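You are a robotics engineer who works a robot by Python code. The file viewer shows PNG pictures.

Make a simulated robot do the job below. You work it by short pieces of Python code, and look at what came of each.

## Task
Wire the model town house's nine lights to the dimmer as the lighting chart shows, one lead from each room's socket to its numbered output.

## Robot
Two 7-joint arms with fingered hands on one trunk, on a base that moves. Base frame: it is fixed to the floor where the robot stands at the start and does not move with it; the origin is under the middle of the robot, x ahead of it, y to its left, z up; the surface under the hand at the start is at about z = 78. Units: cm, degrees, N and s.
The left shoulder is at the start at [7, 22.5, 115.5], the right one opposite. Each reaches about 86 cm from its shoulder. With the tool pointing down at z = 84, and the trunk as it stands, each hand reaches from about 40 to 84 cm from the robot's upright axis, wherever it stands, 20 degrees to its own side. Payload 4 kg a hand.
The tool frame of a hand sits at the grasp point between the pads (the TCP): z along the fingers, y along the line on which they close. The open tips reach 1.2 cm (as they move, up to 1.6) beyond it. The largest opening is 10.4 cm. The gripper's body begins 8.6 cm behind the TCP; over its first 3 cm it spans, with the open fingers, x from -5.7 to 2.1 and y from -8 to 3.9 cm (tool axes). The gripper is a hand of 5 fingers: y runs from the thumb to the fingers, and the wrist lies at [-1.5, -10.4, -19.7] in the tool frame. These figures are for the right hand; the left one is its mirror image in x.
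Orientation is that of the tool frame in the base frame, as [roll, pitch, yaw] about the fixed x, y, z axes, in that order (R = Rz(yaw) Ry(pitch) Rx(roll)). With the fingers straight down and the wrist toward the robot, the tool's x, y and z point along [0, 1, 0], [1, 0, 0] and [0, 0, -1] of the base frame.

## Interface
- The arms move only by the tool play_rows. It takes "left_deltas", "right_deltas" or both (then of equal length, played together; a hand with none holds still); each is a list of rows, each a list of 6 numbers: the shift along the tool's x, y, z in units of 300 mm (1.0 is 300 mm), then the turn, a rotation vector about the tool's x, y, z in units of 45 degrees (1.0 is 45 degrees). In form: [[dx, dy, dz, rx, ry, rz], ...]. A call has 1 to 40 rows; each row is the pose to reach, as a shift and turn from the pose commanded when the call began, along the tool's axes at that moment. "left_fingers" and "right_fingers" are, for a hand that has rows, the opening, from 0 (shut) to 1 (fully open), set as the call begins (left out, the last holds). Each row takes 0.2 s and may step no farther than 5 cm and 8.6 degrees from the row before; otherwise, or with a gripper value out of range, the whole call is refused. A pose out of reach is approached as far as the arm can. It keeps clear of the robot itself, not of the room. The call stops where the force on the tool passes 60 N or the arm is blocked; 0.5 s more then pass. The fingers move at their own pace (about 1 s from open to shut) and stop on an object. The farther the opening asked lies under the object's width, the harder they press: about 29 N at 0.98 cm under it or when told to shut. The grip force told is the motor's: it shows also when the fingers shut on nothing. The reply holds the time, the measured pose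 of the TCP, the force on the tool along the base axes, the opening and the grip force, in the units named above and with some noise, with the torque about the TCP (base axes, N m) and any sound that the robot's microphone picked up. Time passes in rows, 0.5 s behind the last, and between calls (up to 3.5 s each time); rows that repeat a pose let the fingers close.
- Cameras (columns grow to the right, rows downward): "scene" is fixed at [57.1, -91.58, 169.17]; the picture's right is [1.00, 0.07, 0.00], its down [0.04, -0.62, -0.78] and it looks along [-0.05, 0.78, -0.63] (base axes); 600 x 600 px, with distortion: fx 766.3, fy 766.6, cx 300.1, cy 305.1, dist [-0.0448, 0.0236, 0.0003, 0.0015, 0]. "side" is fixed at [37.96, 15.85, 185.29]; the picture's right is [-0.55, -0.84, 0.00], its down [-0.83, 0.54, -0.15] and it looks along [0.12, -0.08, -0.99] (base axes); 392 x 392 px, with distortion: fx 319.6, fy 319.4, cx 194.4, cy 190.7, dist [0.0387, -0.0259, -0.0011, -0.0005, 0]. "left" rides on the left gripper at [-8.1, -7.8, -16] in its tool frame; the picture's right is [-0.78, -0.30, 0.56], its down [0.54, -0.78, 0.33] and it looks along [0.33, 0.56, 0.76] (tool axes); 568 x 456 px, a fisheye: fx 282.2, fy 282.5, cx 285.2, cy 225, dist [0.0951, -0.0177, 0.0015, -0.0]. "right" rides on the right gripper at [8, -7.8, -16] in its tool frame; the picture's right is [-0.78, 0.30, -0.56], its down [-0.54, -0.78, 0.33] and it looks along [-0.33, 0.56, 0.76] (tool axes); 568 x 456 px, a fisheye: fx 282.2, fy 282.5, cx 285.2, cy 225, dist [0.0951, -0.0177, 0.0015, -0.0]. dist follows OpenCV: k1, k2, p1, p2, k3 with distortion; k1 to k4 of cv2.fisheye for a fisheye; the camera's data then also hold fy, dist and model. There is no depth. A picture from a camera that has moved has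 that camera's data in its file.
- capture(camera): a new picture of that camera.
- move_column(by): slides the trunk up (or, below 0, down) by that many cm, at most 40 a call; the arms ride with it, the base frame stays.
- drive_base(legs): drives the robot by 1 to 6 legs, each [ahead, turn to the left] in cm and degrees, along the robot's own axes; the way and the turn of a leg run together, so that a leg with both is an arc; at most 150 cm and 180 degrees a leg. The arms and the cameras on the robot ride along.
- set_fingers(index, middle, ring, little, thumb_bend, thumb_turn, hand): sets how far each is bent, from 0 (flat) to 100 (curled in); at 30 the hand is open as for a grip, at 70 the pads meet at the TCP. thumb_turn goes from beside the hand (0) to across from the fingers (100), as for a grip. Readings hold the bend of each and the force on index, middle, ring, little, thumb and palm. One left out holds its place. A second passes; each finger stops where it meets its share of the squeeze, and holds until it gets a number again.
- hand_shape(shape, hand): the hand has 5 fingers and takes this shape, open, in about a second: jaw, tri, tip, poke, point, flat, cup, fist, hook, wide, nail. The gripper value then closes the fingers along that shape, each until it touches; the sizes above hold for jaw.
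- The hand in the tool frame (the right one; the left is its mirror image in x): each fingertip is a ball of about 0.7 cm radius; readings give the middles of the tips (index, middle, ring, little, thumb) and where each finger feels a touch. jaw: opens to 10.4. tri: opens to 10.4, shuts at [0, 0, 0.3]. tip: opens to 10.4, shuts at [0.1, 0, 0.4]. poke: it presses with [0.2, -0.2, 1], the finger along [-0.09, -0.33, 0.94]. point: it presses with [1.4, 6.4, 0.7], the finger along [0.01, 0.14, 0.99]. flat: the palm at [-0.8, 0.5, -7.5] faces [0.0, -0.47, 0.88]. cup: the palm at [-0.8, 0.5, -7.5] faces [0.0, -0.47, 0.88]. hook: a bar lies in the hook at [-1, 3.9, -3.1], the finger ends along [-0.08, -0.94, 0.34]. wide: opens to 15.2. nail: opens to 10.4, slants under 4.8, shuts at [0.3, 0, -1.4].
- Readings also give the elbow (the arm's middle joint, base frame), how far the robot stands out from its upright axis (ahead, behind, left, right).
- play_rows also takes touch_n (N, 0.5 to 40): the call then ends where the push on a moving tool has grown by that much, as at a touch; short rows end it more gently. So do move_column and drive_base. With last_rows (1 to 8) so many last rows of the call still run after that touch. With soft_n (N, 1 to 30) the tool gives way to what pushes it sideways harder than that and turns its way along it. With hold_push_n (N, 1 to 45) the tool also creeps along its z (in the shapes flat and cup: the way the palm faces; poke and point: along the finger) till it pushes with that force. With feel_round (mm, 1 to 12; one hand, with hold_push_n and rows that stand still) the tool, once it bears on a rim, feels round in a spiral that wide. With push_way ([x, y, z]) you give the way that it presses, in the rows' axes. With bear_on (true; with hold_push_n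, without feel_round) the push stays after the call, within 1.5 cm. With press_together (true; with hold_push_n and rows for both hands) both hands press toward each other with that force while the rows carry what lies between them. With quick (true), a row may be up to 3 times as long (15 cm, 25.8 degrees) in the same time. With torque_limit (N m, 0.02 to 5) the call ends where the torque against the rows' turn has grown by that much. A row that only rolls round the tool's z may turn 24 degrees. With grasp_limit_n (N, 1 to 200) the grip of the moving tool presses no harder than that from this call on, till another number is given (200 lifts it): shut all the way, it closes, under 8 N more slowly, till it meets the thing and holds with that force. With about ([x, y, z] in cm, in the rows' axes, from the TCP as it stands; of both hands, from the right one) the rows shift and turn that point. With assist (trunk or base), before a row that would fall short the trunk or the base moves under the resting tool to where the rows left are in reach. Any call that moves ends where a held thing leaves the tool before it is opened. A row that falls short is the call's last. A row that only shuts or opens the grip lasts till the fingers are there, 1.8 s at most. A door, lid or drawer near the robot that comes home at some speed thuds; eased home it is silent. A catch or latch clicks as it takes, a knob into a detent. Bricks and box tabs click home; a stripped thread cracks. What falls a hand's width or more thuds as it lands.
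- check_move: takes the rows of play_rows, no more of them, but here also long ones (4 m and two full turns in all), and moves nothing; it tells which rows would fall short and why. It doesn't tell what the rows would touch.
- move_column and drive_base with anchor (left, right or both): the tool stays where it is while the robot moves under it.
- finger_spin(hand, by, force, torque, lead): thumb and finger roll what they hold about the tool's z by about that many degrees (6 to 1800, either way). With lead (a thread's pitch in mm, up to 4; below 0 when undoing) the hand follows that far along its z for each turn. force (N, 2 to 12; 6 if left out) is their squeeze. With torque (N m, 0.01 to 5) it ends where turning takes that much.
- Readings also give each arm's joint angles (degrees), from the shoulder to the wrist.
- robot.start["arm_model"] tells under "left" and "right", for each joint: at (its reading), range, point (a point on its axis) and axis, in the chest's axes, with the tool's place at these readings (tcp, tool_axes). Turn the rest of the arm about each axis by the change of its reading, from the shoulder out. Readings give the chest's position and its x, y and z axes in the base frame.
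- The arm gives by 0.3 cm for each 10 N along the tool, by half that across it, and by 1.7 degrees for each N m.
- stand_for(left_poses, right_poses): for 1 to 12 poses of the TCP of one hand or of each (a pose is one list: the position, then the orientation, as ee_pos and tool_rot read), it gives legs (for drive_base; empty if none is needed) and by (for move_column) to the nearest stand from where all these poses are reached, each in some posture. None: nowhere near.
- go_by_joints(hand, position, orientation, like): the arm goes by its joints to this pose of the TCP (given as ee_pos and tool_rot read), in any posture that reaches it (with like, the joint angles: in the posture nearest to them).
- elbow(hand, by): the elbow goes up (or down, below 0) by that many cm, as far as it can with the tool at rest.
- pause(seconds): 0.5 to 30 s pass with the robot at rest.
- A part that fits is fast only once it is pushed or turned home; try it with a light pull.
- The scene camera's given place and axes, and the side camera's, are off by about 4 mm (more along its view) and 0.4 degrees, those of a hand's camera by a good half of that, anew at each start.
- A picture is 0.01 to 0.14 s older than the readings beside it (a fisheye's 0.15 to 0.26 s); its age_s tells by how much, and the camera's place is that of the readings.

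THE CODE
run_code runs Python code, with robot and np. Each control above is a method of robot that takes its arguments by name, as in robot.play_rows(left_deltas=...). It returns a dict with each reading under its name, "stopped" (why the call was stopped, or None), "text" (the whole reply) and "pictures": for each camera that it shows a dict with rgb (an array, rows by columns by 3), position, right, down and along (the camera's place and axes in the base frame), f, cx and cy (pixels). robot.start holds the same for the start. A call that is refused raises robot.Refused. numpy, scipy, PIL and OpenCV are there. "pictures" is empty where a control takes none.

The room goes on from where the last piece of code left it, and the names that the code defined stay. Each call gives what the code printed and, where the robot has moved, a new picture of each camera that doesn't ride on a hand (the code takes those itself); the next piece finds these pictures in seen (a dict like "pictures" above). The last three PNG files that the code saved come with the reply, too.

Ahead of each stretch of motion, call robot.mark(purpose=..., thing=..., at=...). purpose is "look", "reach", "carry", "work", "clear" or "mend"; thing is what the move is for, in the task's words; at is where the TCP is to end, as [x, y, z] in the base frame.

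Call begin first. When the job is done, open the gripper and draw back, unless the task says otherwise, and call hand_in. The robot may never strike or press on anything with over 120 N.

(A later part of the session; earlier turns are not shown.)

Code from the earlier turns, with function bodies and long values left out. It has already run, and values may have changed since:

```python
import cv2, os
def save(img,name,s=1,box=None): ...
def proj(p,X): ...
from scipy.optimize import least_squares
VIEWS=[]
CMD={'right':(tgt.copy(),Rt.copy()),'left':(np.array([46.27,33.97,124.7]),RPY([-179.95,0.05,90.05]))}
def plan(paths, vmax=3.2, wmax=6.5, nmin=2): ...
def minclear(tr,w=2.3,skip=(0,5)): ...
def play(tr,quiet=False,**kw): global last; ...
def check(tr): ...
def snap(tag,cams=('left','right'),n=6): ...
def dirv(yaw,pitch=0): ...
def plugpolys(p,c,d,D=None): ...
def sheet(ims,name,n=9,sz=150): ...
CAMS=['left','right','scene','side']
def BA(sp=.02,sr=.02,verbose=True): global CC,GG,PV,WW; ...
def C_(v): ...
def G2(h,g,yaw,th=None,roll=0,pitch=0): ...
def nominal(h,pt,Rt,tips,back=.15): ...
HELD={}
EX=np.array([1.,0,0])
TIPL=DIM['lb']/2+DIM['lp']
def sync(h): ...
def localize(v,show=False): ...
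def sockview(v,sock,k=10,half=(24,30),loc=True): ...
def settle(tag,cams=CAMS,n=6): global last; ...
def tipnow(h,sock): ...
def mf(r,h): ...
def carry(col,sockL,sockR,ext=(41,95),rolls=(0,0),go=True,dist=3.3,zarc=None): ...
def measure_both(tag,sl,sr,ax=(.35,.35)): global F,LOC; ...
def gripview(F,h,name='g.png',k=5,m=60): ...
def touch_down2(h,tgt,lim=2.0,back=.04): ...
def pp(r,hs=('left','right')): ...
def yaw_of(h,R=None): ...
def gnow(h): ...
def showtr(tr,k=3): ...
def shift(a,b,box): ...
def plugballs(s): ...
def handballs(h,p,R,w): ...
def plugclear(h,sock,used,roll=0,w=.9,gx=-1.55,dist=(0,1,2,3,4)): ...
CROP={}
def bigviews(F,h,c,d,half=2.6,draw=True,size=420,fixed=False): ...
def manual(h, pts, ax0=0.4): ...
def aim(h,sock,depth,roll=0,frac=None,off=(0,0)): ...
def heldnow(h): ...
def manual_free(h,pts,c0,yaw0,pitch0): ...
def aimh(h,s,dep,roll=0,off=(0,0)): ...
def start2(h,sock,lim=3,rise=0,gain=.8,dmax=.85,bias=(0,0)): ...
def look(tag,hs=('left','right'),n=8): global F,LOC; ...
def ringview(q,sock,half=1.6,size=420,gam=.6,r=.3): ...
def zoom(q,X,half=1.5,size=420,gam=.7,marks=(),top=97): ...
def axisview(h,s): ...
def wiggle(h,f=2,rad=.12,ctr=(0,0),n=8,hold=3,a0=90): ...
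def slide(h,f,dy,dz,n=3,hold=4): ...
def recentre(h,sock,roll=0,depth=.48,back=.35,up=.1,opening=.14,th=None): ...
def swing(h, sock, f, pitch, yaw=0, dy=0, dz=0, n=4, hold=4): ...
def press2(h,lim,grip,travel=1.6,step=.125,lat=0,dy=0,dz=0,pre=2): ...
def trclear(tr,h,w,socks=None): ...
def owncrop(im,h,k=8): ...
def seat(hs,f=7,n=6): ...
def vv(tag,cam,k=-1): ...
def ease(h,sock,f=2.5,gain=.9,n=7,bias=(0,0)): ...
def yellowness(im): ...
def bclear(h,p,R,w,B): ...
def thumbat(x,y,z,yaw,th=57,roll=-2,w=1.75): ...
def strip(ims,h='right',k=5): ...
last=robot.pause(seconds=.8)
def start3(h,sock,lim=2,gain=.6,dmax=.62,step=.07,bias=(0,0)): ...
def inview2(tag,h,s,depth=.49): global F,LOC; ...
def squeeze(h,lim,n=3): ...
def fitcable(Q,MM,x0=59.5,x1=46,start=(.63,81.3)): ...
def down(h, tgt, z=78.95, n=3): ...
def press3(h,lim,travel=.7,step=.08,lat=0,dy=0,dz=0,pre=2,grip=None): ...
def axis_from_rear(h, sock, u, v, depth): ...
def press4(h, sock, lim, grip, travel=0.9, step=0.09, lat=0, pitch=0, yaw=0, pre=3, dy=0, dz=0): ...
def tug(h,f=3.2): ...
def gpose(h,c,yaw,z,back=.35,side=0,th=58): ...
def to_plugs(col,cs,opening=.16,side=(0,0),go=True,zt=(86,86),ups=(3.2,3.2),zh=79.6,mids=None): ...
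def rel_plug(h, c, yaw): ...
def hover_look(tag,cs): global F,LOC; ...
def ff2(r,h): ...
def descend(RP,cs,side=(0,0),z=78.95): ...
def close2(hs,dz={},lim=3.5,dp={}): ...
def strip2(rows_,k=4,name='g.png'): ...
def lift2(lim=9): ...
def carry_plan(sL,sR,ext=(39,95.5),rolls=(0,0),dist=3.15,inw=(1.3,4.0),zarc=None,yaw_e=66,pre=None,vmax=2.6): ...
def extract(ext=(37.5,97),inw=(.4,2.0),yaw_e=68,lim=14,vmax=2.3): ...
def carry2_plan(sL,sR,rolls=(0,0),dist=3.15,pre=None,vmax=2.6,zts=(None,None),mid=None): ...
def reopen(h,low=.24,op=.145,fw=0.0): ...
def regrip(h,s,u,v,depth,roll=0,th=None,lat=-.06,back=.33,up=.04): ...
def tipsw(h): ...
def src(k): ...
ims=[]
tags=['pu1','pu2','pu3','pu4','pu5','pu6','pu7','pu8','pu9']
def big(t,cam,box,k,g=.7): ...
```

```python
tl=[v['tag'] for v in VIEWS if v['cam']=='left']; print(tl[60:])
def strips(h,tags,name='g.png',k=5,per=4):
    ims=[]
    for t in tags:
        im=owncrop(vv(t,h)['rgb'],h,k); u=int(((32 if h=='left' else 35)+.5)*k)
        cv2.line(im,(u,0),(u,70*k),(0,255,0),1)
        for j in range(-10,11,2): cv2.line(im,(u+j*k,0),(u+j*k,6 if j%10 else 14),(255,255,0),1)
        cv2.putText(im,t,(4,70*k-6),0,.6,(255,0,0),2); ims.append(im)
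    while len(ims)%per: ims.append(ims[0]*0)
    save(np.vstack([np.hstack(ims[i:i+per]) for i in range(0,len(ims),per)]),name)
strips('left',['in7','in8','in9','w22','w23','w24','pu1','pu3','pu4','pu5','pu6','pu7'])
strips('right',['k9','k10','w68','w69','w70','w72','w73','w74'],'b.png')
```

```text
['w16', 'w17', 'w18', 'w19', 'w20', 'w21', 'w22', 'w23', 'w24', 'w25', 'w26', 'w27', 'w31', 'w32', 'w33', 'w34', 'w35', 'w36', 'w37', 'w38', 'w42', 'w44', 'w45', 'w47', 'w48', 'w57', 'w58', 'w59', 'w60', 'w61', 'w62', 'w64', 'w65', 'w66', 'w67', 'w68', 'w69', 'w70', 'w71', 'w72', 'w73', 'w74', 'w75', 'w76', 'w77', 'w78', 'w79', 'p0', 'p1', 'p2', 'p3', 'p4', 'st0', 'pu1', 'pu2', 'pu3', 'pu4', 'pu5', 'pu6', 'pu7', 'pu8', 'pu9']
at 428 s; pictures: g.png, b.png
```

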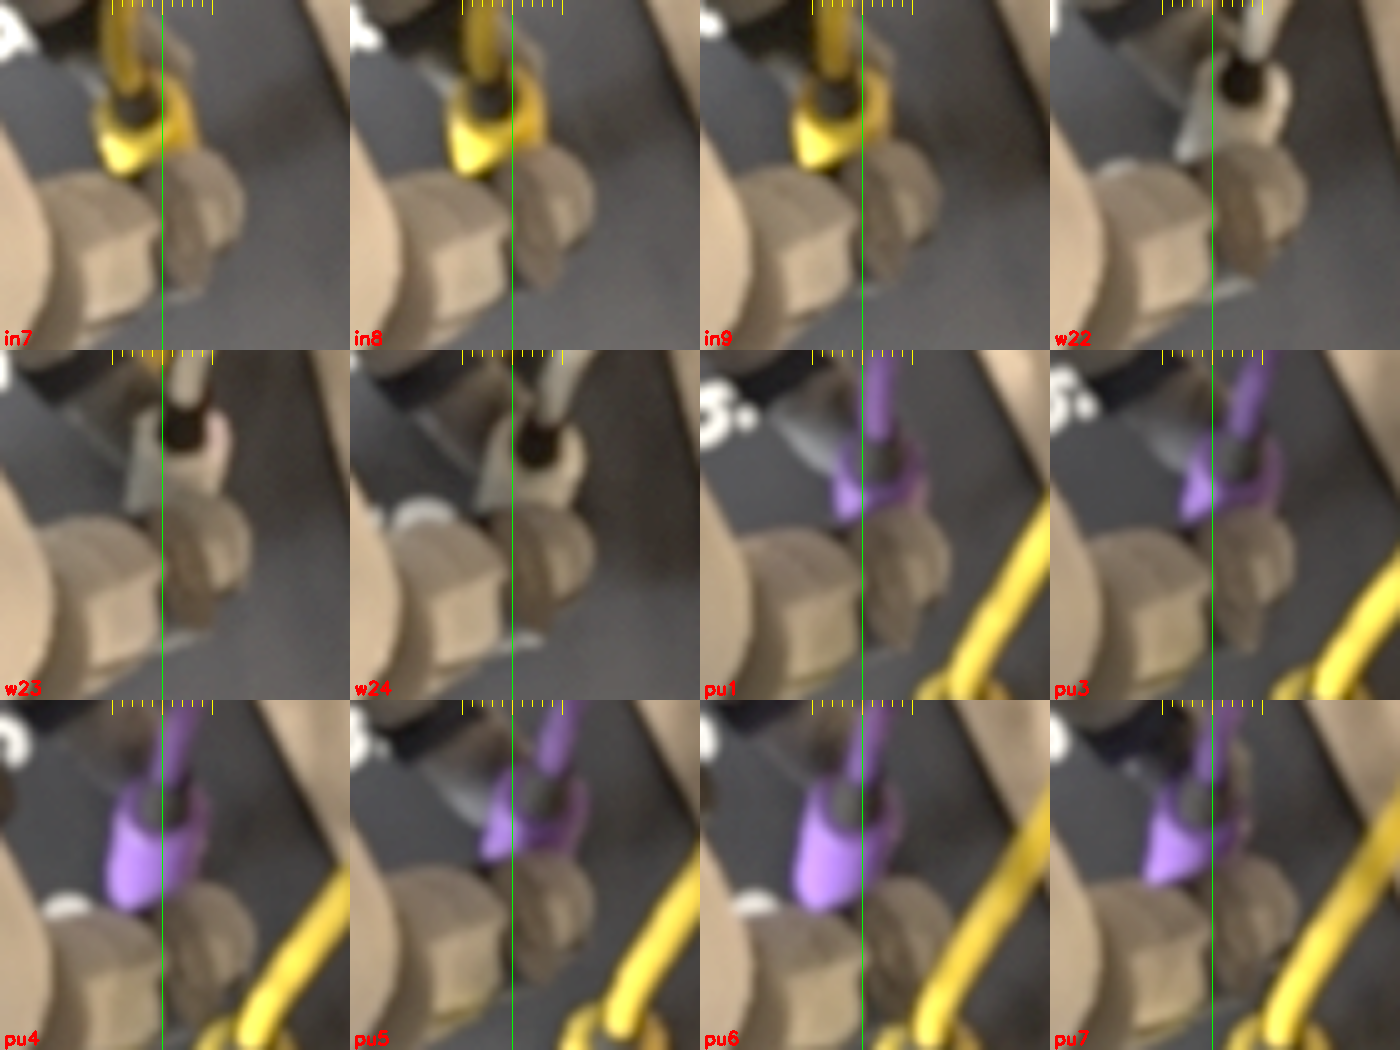

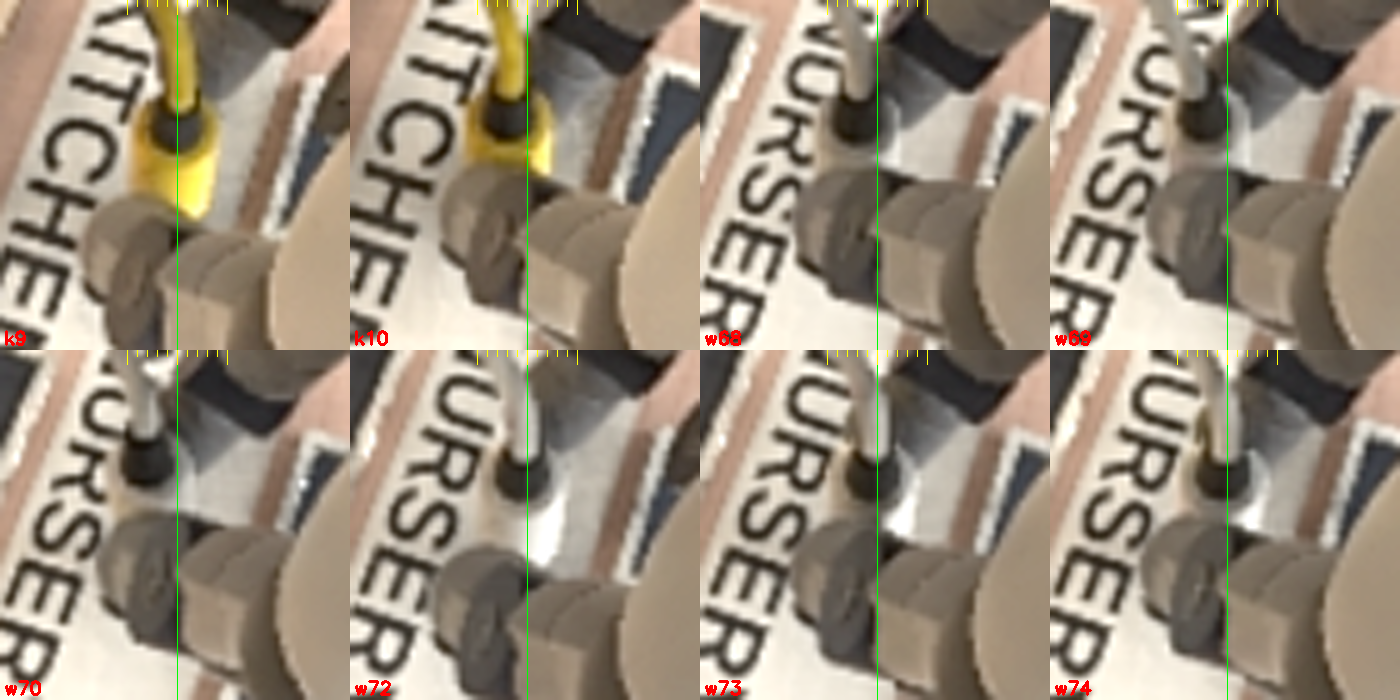

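```python
F=snap('pu10',CAMS,10); LOC={k:localize(F[k],True) for k in('left','right')}
c,yaw,im=rel_plug('left',[60.6,18.3],0); print(c.round(2),yaw)
c=np.array([c[0],c[1],78.57])
save(np.vstack([bigviews(F,'left',c,dirv(yaw),half=3.2),bigviews(F,'left',WW[7]+[-1.2,0,0],EX,half=2.2),bigviews(F,'left',WW[6]+[-1.2,0,0],EX,half=2.2)]),'c.png')
save(np.vstack([bigviews(F,'right',WW[s]+[-1.2,0,0],EX,half=2.2) for s in('NURSERY','KITCHEN')]),'b.png')
```

```text
localize left [ 0.02 -0.09  0.05 -0.   -0.03 -0.07] 15 pts, median err 0.21 max 1.2
  localize right [ 0.02  0.08 -0.03 -0.05 -0.06  0.03] 29 pts, median err 0.14 max 0.5
  inhand left ax,lat,up,yaw,pitch [ 0.01 -0.26  0.14 -8.83  2.08] sd [0.03 0.01 0.01 0.38 0.26]
[60.6  18.55 78.73] 8.635128477472257
at 428 s; pictures: c.png, b.png
```

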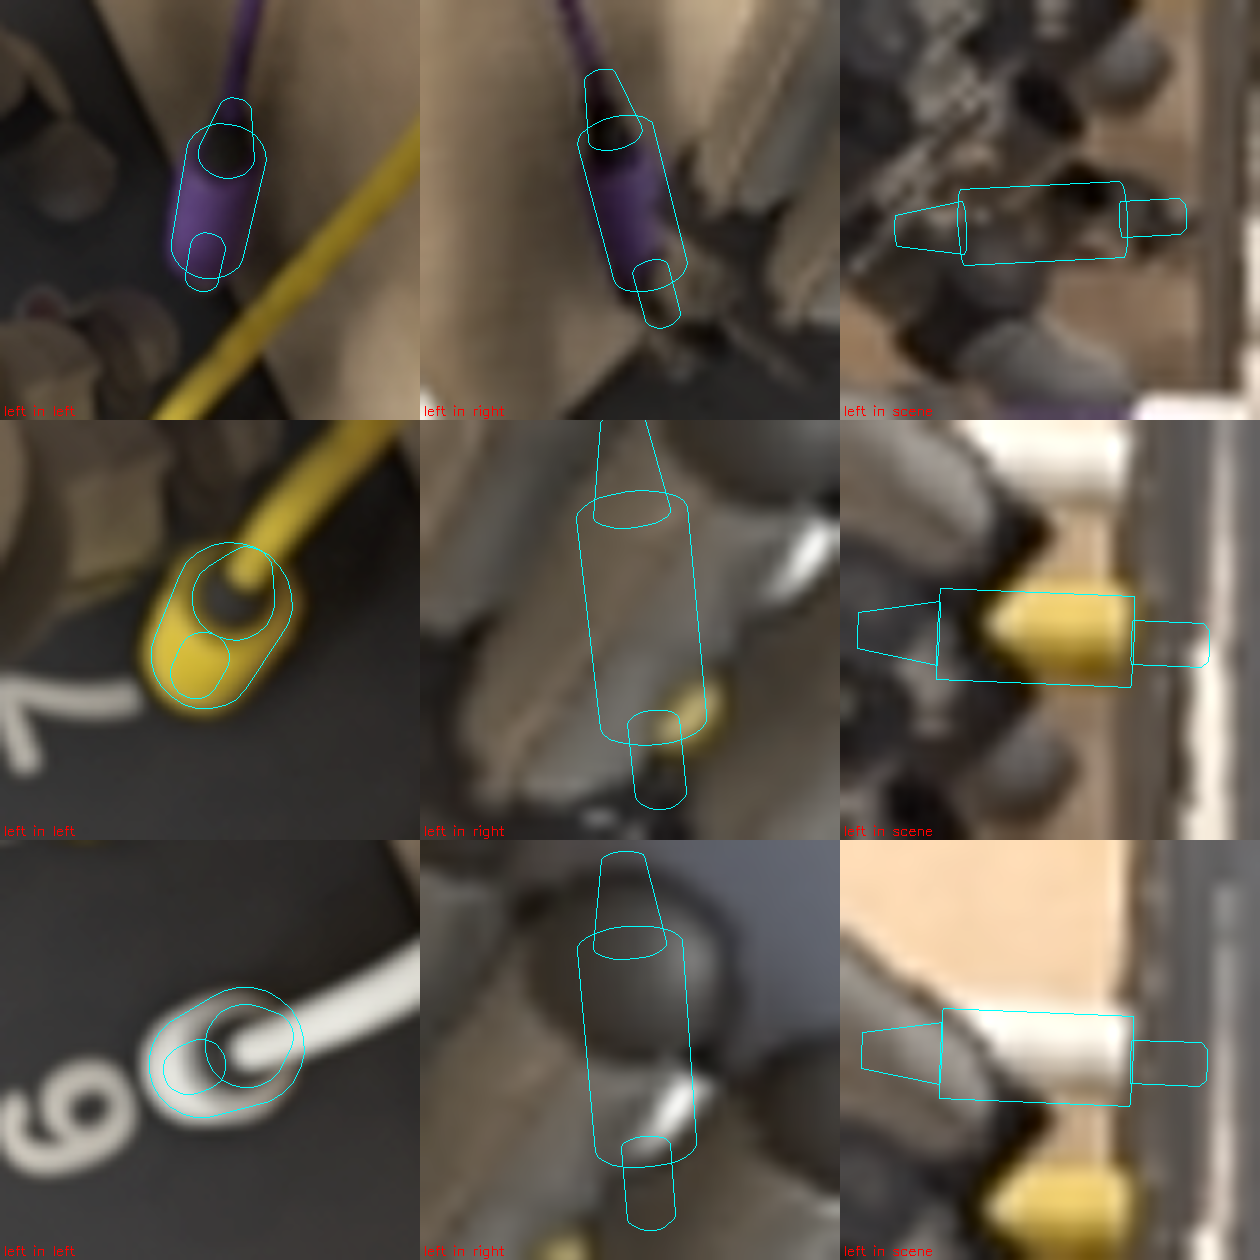

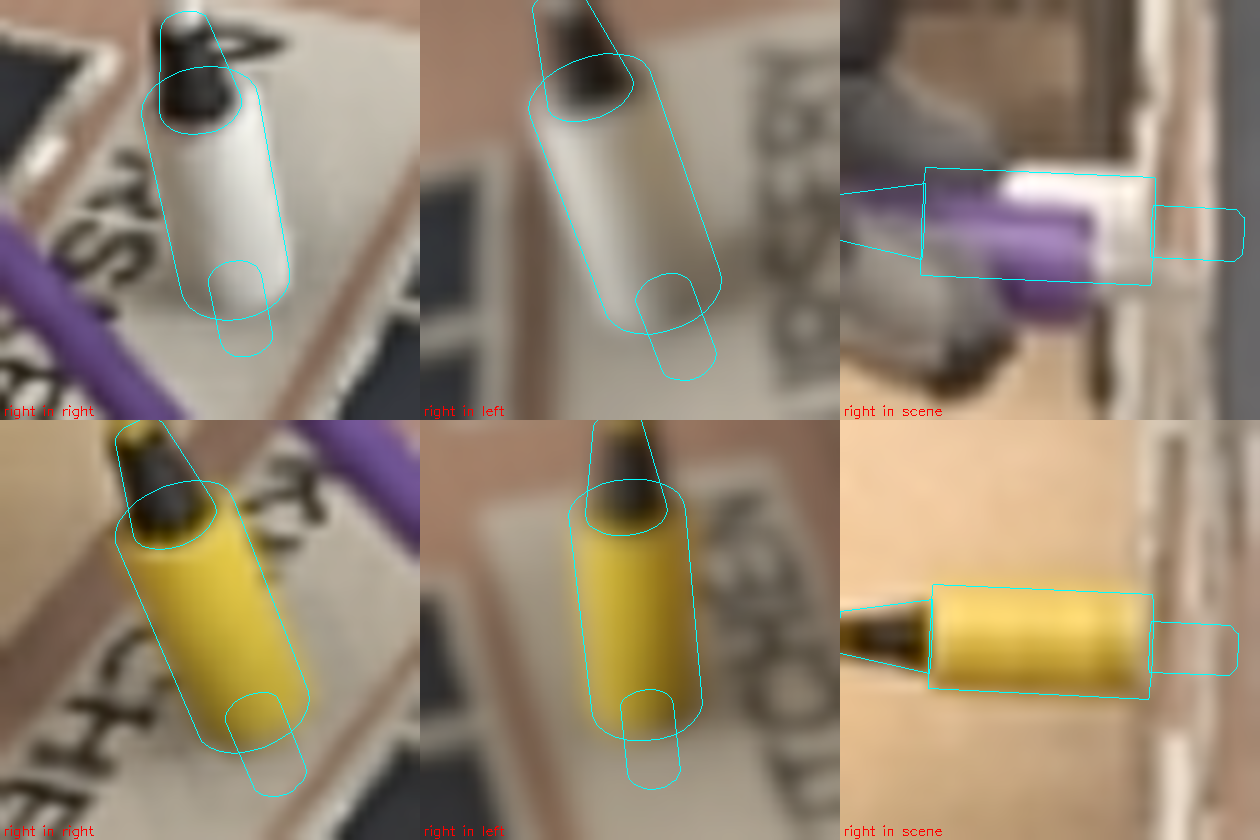

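```python
c=np.array([60.88,18.3,78.57]); sync('left')
g1=gpose('left',c,7,79.7,back=.45); g2=gpose('left',c,7,78.97,back=.45)
tr=plan({'left':[g1,g2]},vmax=.6,wmax=3); tr['left'].append(g2)
print(len(tr['left']),minclear(tr,1.6),trclear(tr,'left',1.6),check(tr))
robot.mark(purpose='mend',thing='pick the fallen purple plug up again',at=list(g2[0]))
r=play(tr,left_fingers=.16,grasp_limit_n=3.5,touch_n=3,quiet=True); pp(r,['left'])
F=settle('pu11',n=8); LOC={k:localize(F[k]) for k in('left','right')}; tipsw('left')
save(bigviews(F,'left',c,dirv(7),half=3.0),'c.png')
```

```text
7 {'left': {'dimmer': (1.95, 11, 0), 'table': (0.66, 1, 5)}} (-0.11, 7, 'cable', 5) every row is in reach
left pos [60.18, 18.31, 79.12] w 1.59 g 0.0 ff 0.0 0.0 ang None tips [-0.02, 1.52, 0.34] [0.06, -1.58, 0.35] F [0.6, 0.7, -0.3] None
tool [60.16 18.24 79.04] cmd [60.13 18.13 78.97] G [60.47 18.28 78.84] tips world [60.62 16.77 78.84] [60.3  19.85 78.9 ] mid [60.46 18.31 78.87]
at 430 s; pictures: scene, side, c.png
```

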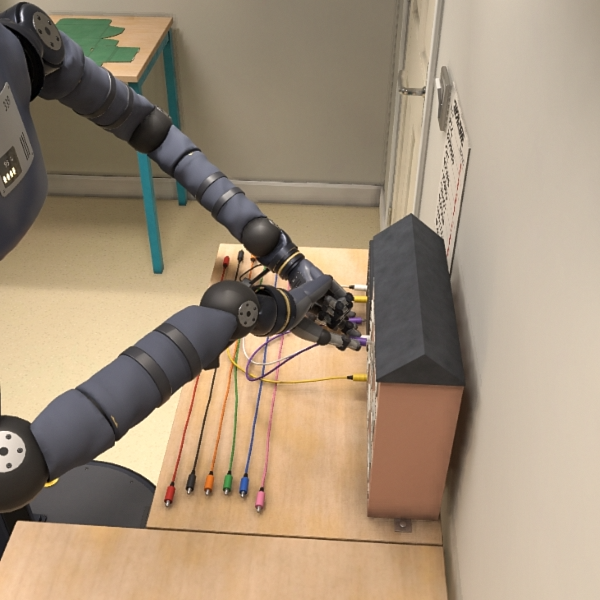

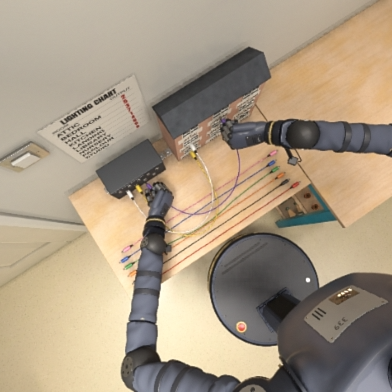

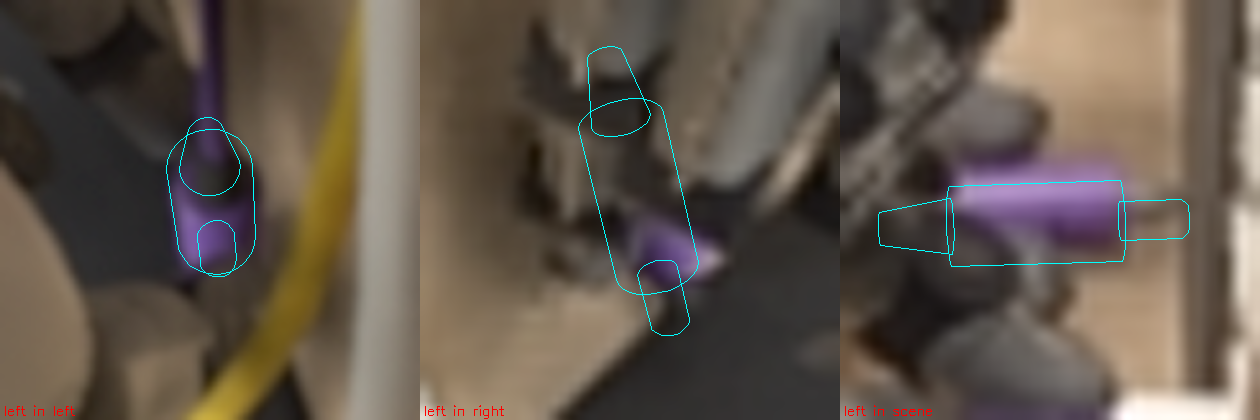

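```python
r=close2(['left'],dz={'left':-.15},dp={'left':(0.02,.15,0)})
F=settle('pu12',n=8); LOC={k:localize(F[k]) for k in('left','right')}; tipsw('left'); pp(last,['left'])
strips('left',['pu1','pu11','pu12'],per=3)
```

```text
left pos [60.16, 18.38, 78.96] w 0.61 g 3.2 ff 6.7 3.9 ang [42, 5] tips [-0.12, 0.95, 0.54] [0.0, -1.25, 0.28] F [0.2, -0.83, 2.4] None
tool [60.21 18.37 78.93] cmd [60.15 18.28 78.82] G [60.52 18.4  78.73] tips world [60.72 17.47 78.54] [60.3  19.63 78.78] mid [60.51 18.55 78.66]
left pos [60.16, 18.38, 78.96] w 0.61 g 3.4 ff 6.7 3.8 ang [65, 3] tips [-0.12, 0.95, 0.54] [0.0, -1.25, 0.28] F [0.46, -1.12, 2.71] None
at 432 s; pictures: scene, side, g.png
```

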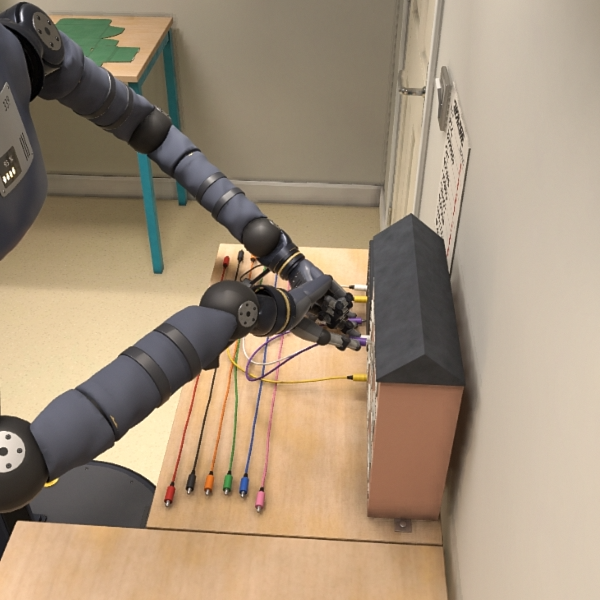

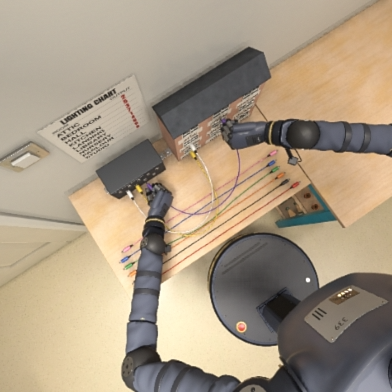

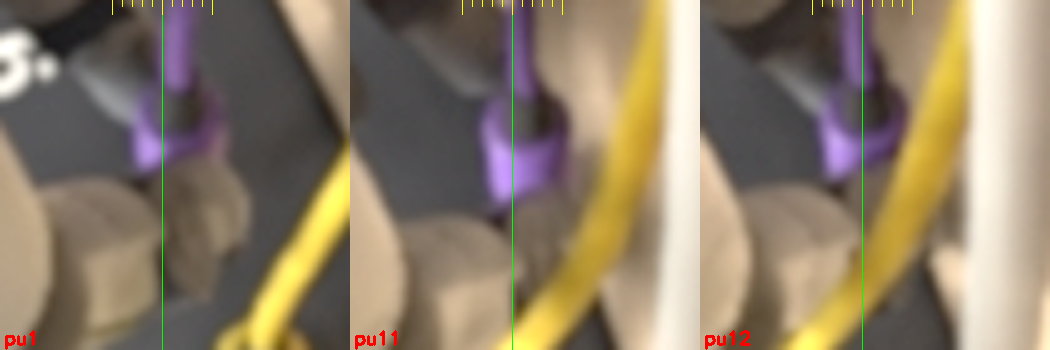

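```python
p,R=CMD['left']; e=G2('left',WW[8]+[-3.05,0,.18],0,roll=4)
robot.mark(purpose='carry',thing='the purple plug, back to output 8',at=list(e[0]))
r=play({'left':[(p+[-.03,0,.2],R),(p+[-.2,0,.55],R)]},grasp_limit_n=9,quiet=True); pp(r,['left'])
tr=plan({'left':[G2('left',[59.9,18.45,80.2],3,roll=2),e]},vmax=.7,wmax=3); tr['left'].append(e)
r=play(tr,quiet=True); pp(r,['left'])
measure_both('pu13',8,None,ax=(.45,.35)); save(bigviews(F,'left',*heldnow('left')),'c.png'); strips('left',['pu1','pu12','pu13'],per=3)
```

```text
left pos [60.29, 18.46, 79.32] w 0.37 g 4.2 ff 5.3 5.4 ang [0, 18] tips [-0.12, 0.95, 0.54] [0.06, -1.26, 0.29] F [0.4, 0.6, -0.9] None
left pos [59.86, 18.68, 81.52] w 0.35 g 3.6 ff 5.2 5.2 ang [18, 17] tips [-0.08, 0.84, 0.41] [0.09, -1.34, 0.42] F [1.1, -0.1, -0.1] None
  localize left [ 0.01 -0.08  0.02  0.05 -0.03 -0.05] 8 pts, median err 0.24 max 0.9
  localize right [ 0.02  0.07 -0.03 -0.05 -0.06  0.03] 28 pts, median err 0.15 max 0.5
  inhand left ax,lat,up,yaw,pitch [ 0.07 -0.04  0.02 -0.03  0.04] sd [0.02 0.04 0.04 0.3  0.3 ]
  inhand left ax,lat,up,yaw,pitch [-0.01  0.07  0.03 -0.38  2.94] sd [0.01 0.01 0.01 0.43 0.35]
   left ax 0.52 c [60.55 18.73 81.1 ] d [0.999 0.001 0.053] tip [62.7  18.73 81.21]
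    left tool [59.75 18.55 81.44] cmd [59.7  18.45 81.48] meas [59.88, 18.66, 81.54] tip-socket [-0.36  0.27  0.1 ]
at 435 s; pictures: scene, side, a.png, c.png, g.png
```

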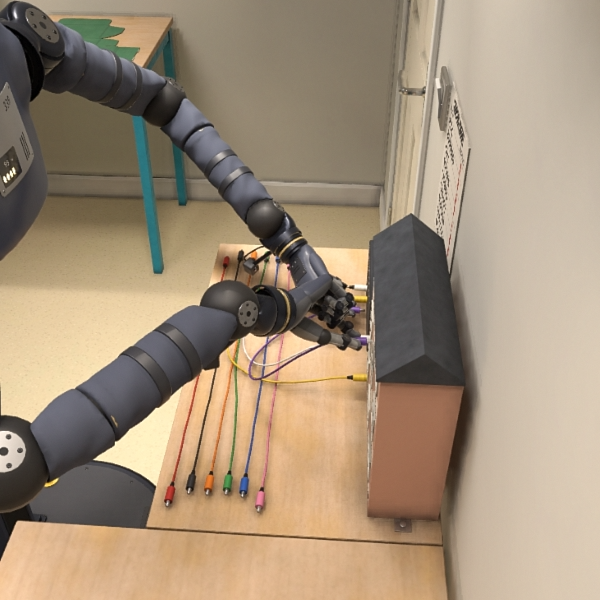

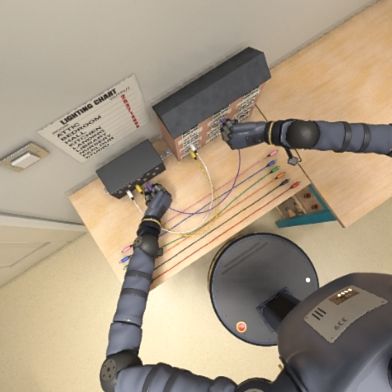

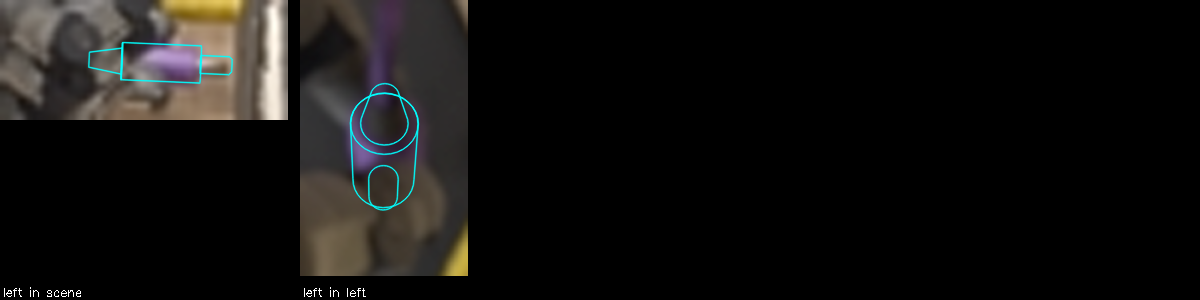

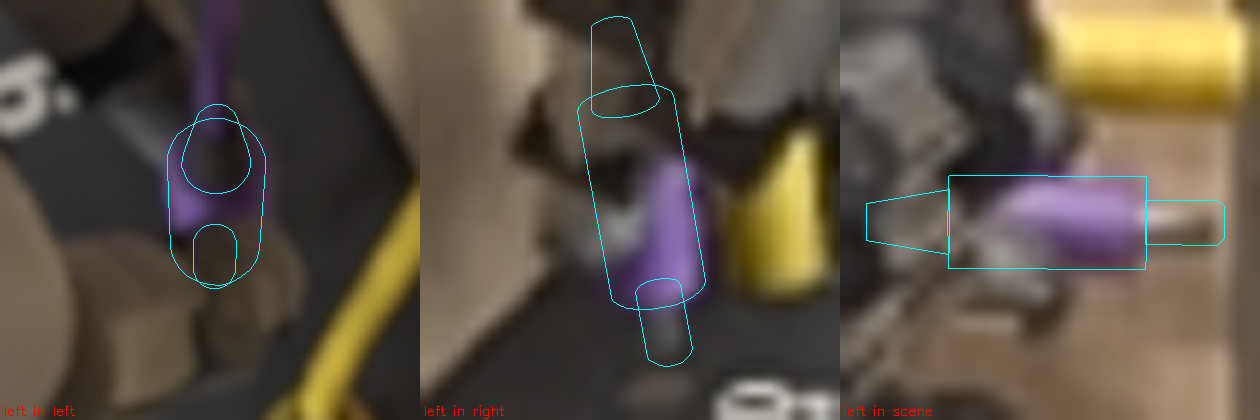

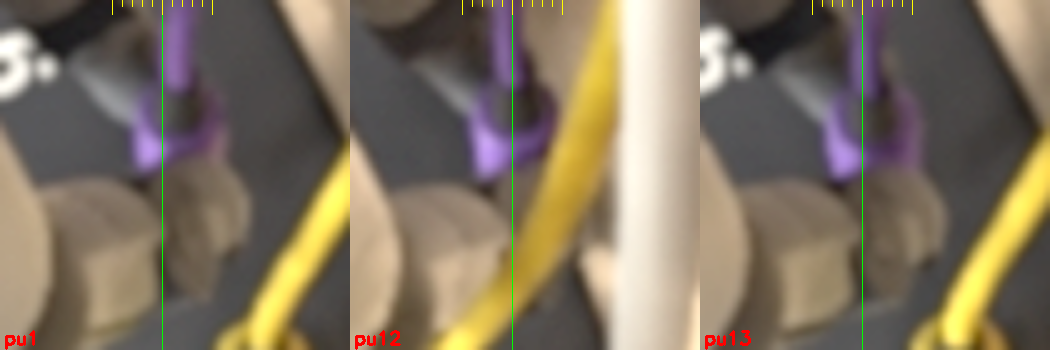

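```python
def zoomown(h,c,d,size=560,half=1.5,draw=True,socks=()):
    q=LOC[h][0]; uv=proj(q,c-d*.3); m=int(np.linalg.norm(proj(q,c+np.array(q['right'])*half)-proj(q,c)))+1; u0,v0=int(uv[0])-m,int(uv[1])-m; k=size/(2*m)
    I=q['rgb'][v0:v0+2*m,u0:u0+2*m].astype(float); Y=I.mean(2,keepdims=True); top=np.percentile(Y,98)
    A=np.clip(((Y/top)**.55*200)*(1+(I/(Y+3)-1)*1.6),0,255).astype(np.uint8)
    im=cv2.resize(A,(size,size),interpolation=cv2.INTER_CUBIC); ZC[h]=(q,u0,v0,k,size)
    if draw:
        for pl in plugpolys(q,c,d)[:3]: cv2.polylines(im,[np.round(cv2.convexHull(((pl-[u0,v0]+.5)*k-.5).astype(np.float32))).astype(np.int32)],True,(0,255,255),1)
        p=((proj(q,c-d*1.2)-[u0,v0]+.5)*k-.5); cv2.drawMarker(im,tuple(np.round(p).astype(int)),(255,255,0),0,14,1); print(h,'rear centre drawn at',p.round(0),'px per cm',round(k*m/half))
    return im
ZC={}
c,d=heldnow('left'); a=np.hstack([zoomown('left',c,d,draw=False),zoomown('left',c,d)])
c,d=heldnow('right'); b=np.hstack([zoomown('right',c,d,draw=False),zoomown('right',c,d)])
save(np.vstack([a,b]),'c.png')
```

```text
left rear centre drawn at [293. 227.] px per cm 187
right rear centre drawn at [288. 221.] px per cm 187
at 435 s; pictures: c.png
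```

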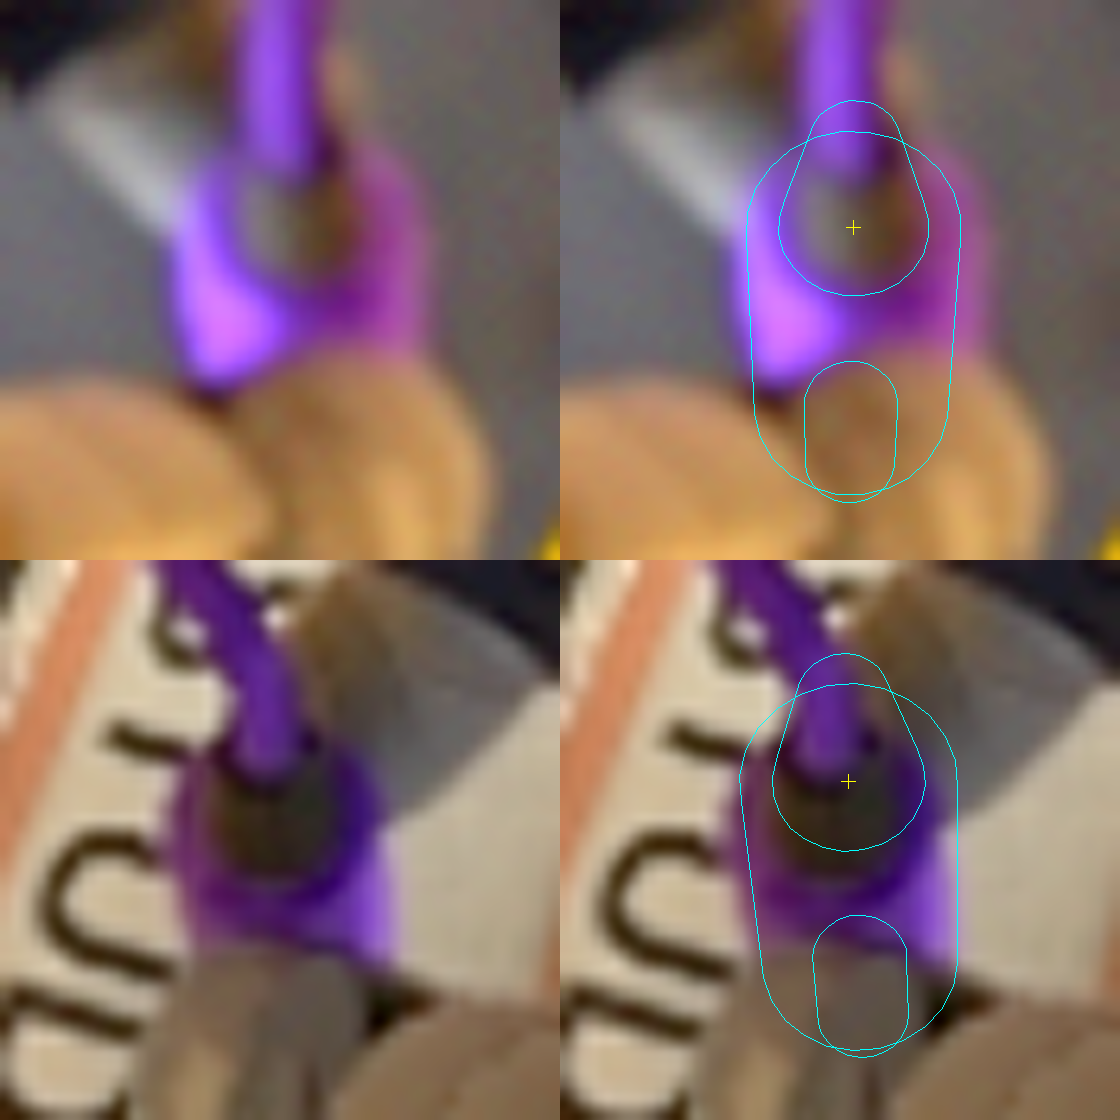

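```python
def zv(h,c,d,size=420,draw=True,halves=(1.6,2.3,2.3),cams=None):
    o='left' if h=='right' else 'right'; ims=[]
    for (cam,q),half in zip(((h,LOC[h][0]),(o,LOC[o][0]),('scene',C_(F['scene']))),halves):
        uv=proj(q,c+d*(-.3 if cam==h else 0)); m=int(np.linalg.norm(proj(q,c+np.array(q['right'])*half)-proj(q,c)))+1; u0,v0=int(uv[0])-m,int(uv[1])-m; k=size/(2*m)
        if u0<0 or v0<0 or u0+2*m>q['rgb'].shape[1] or v0+2*m>q['rgb'].shape[0]: ims.append(np.zeros((size,size,3),np.uint8)); continue
        I=q['rgb'][v0:v0+2*m,u0:u0+2*m].astype(float); Y=I.mean(2,keepdims=True); top=np.percentile(Y,98)
        A=np.clip(((Y/top)**.6*210)*(1+(I/(Y+3)-1)*1.35),0,255).astype(np.uint8)
        im=cv2.resize(A,(size,size),interpolation=cv2.INTER_CUBIC); CROP[h,cam]=(q,u0,v0,k)
        if draw:
            for pl in plugpolys(q,c,d)[:3]: cv2.polylines(im,[np.round(cv2.convexHull(((pl-[u0,v0]+.5)*k-.5).astype(np.float32))).astype(np.int32)],True,(0,255,255),1)
            P=[((proj(q,c+d*s)-[u0,v0]+.5)*k-.5).round(0).astype(int).tolist() for s in(-2.2,-1.2,1.2,2.15)]
            for p in P: cv2.drawMarker(im,tuple(p),(255,255,0),0,8,1)
            print('  ',cam,'relief end, rear, front, tip:',P)
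        ims.append(im)
    return np.hstack(ims)
def zshow(h,c=None,d=None,name='c.png'):
    if c is None: c,d=heldnow(h)
    save(np.vstack([zv(h,c,d,draw=False),zv(h,c,d)]),name)
F=snap('pu14',('left','right','scene'),16); LOC={k:localize(F[k]) for k in('left','right')}
zshow('right'); zshow('left',name='b.png')
```

```text
right relief end, rear, front, tip: [[212, 105], [216, 167], [224, 295], [226, 338]]
   left relief end, rear, front, tip: [[107, 50], [158, 132], [278, 322], [324, 393]]
   scene relief end, rear, front, tip: [[34, 216], [121, 220], [332, 230], [416, 234]]
   left relief end, rear, front, tip: [[220, 110], [219, 172], [217, 299], [217, 342]]
   right relief end, rear, front, tip: [[190, 39], [205, 123], [240, 319], [253, 394]]
   scene relief end, rear, front, tip: [[29, 223], [117, 223], [329, 223], [413, 223]]
at 435 s; pictures: c.png, b.png
```

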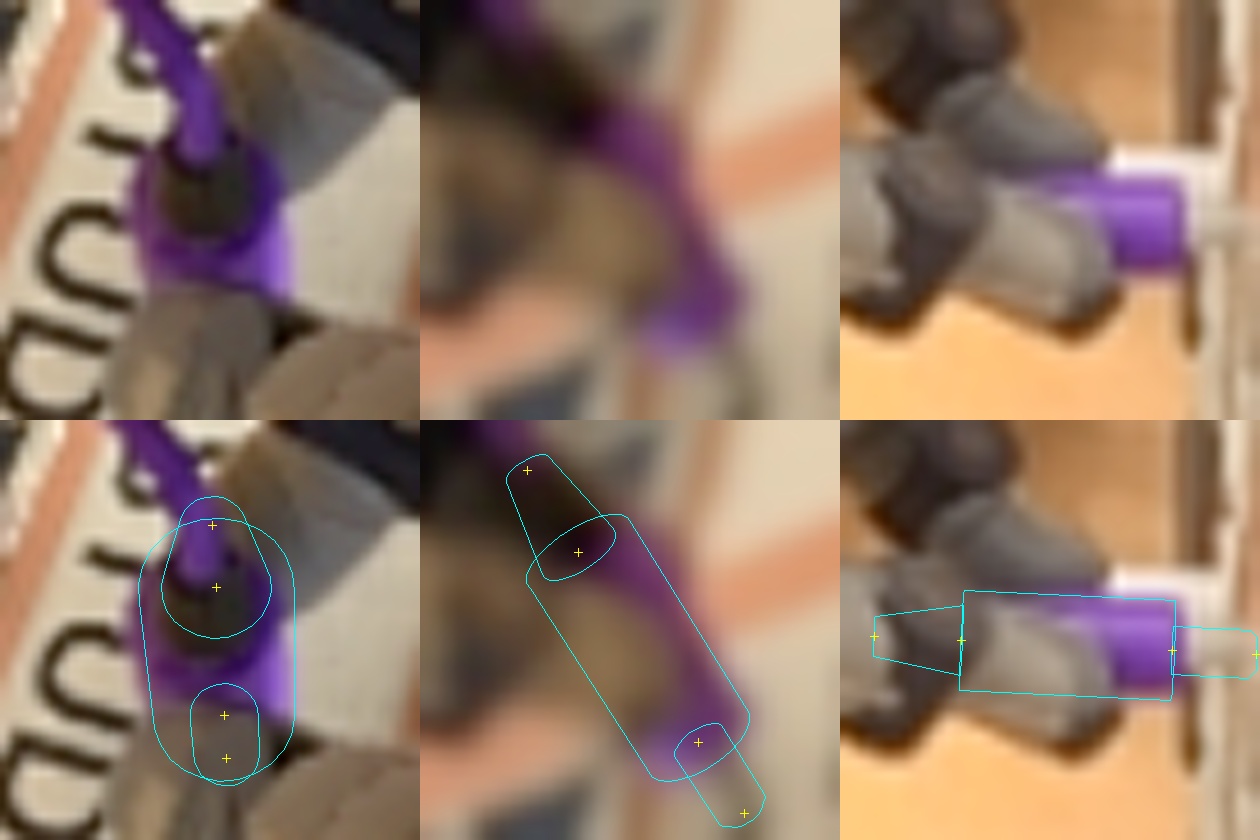

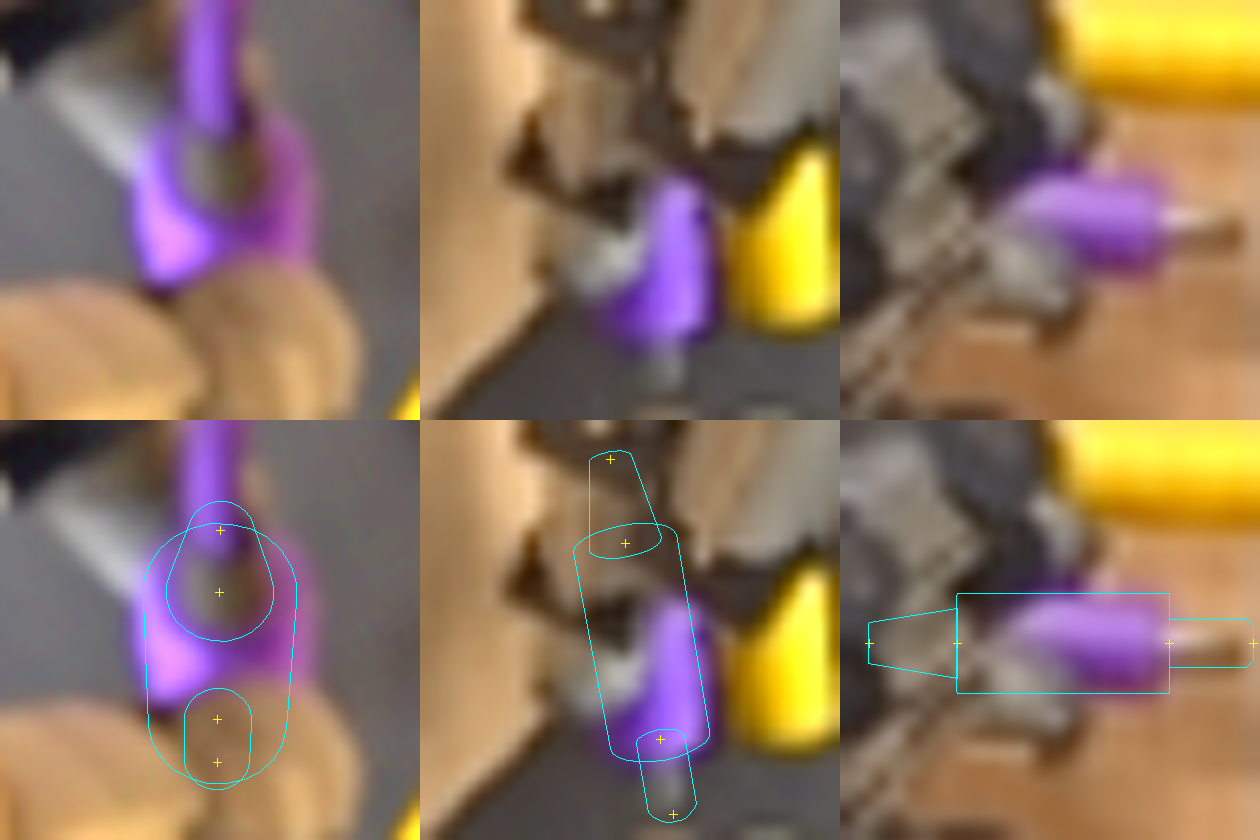

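```python
BIAS={('left','scene'):np.array([0,0,.13]),('left','right'):np.array([0,0,.15]),('right','scene'):np.array([0,0,.04])}
def manual2(h,pts,ax0=.4,prior=(.4,.07,.15,6,8)):
    q,pt,Rt=LOC[h]; c0,d0=nominal(h,pt,Rt,F[h]['tips'],ax0); lat=Rt[:,1]; up=np.cross(d0,lat); up*=np.sign(up[2])
    def par(x):
        d=d0+np.radians(x[3])*lat+np.radians(x[4])*up; return c0+x[0]*d0+x[1]*lat+x[2]*up,d/np.linalg.norm(d)
    def f(x):
        c,d=par(x); e=[]
        for cam,s,u,v,sg in pts:
            qq,u0,v0,k=CROP[h,cam]; e+=list((((proj(qq,c+d*s+BIAS.get((h,cam),0))-[u0,v0]+.5)*k-.5)-[u%420,v%420])/sg)
        return np.r_[e,x/np.array(prior)]
    s=least_squares(f,np.zeros(5)); c,d=par(s.x); HELD[h]=(Rt.T@(c-pt),Rt.T@d); J=s.jac; sd=np.sqrt(np.diag(np.linalg.inv(J.T@J)))
    print(h,'x',s.x.round(2),'sd',sd.round(2),'res',s.fun.round(1),'\n   c',c.round(2),'yaw,pitch',np.degrees([np.arctan2(d[1],d[0]),np.arcsin(d[2])]).round(1),'tip',(c+d*TIPL).round(2)); return c,d
manual2('right',[('right',-1.2,207,190,3),('right',-2.2,200,138,8),('left',-1.2,170,135,10),('left',1.2,273,322,8),('left',2.15,322,395,10),('scene',1.2,343,228,5)],.4)
manual2('left',[('left',-1.2,223,172,3),('left',-2.2,210,117,10),('right',1.2,243,322,8),('right',2.15,252,388,10),('scene',1.2,326,224,5),('scene',2.15,405,231,7)],.5)
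print(tipnow('left',8),tipnow('right','STUDIO'))
zshow('right'); zshow('left',name='b.png')
```

```text
right x [ 0.   -0.01 -0.03  1.69  4.7 ] sd [0.04 0.04 0.03 1.74 1.31] res [ 0.2  0.3 -0.3 -0.7 -0.4 -0.4  0.6  0.5 -0.1  0.4 -0.4  0.2  0.  -0.1 -0.2  0.3  0.6] 
   c [60.65 -9.56 97.99] yaw,pitch [1.2 1.8] tip [62.8  -9.51 98.06]
left x [-0.03  0.05 -0.06  0.12 -0.63] sd [0.04 0.04 0.04 1.94 1.56] res [-0.2  0.3  0.5 -0.3 -0.4 -0.9 -0.4  0.1 -0.1 -0.1  0.6 -0.4 -0.1  0.7 -0.4  0.  -0.1] 
   c [60.51 18.76 81.01] yaw,pitch [-0.2 -0.5] tip [62.66 18.75 80.99]
[-0.4   0.29 -0.12] [-0.21 -0.15 -0.09]
   right relief end, rear, front, tip: [[198, 114], [208, 173], [228, 293], [235, 335]]
   left relief end, rear, front, tip: [[119, 46], [166, 131], [278, 326], [321, 399]]
   scene relief end, rear, front, tip: [[29, 217], [117, 218], [329, 219], [412, 220]]
   left relief end, rear, front, tip: [[206, 114], [213, 173], [227, 293], [232, 334]]
   right relief end, rear, front, tip: [[195, 34], [205, 118], [228, 314], [237, 388]]
   scene relief end, rear, front, tip: [[25, 217], [113, 221], [325, 233], [409, 237]]
at 435 s; pictures: c.png, b.png
```

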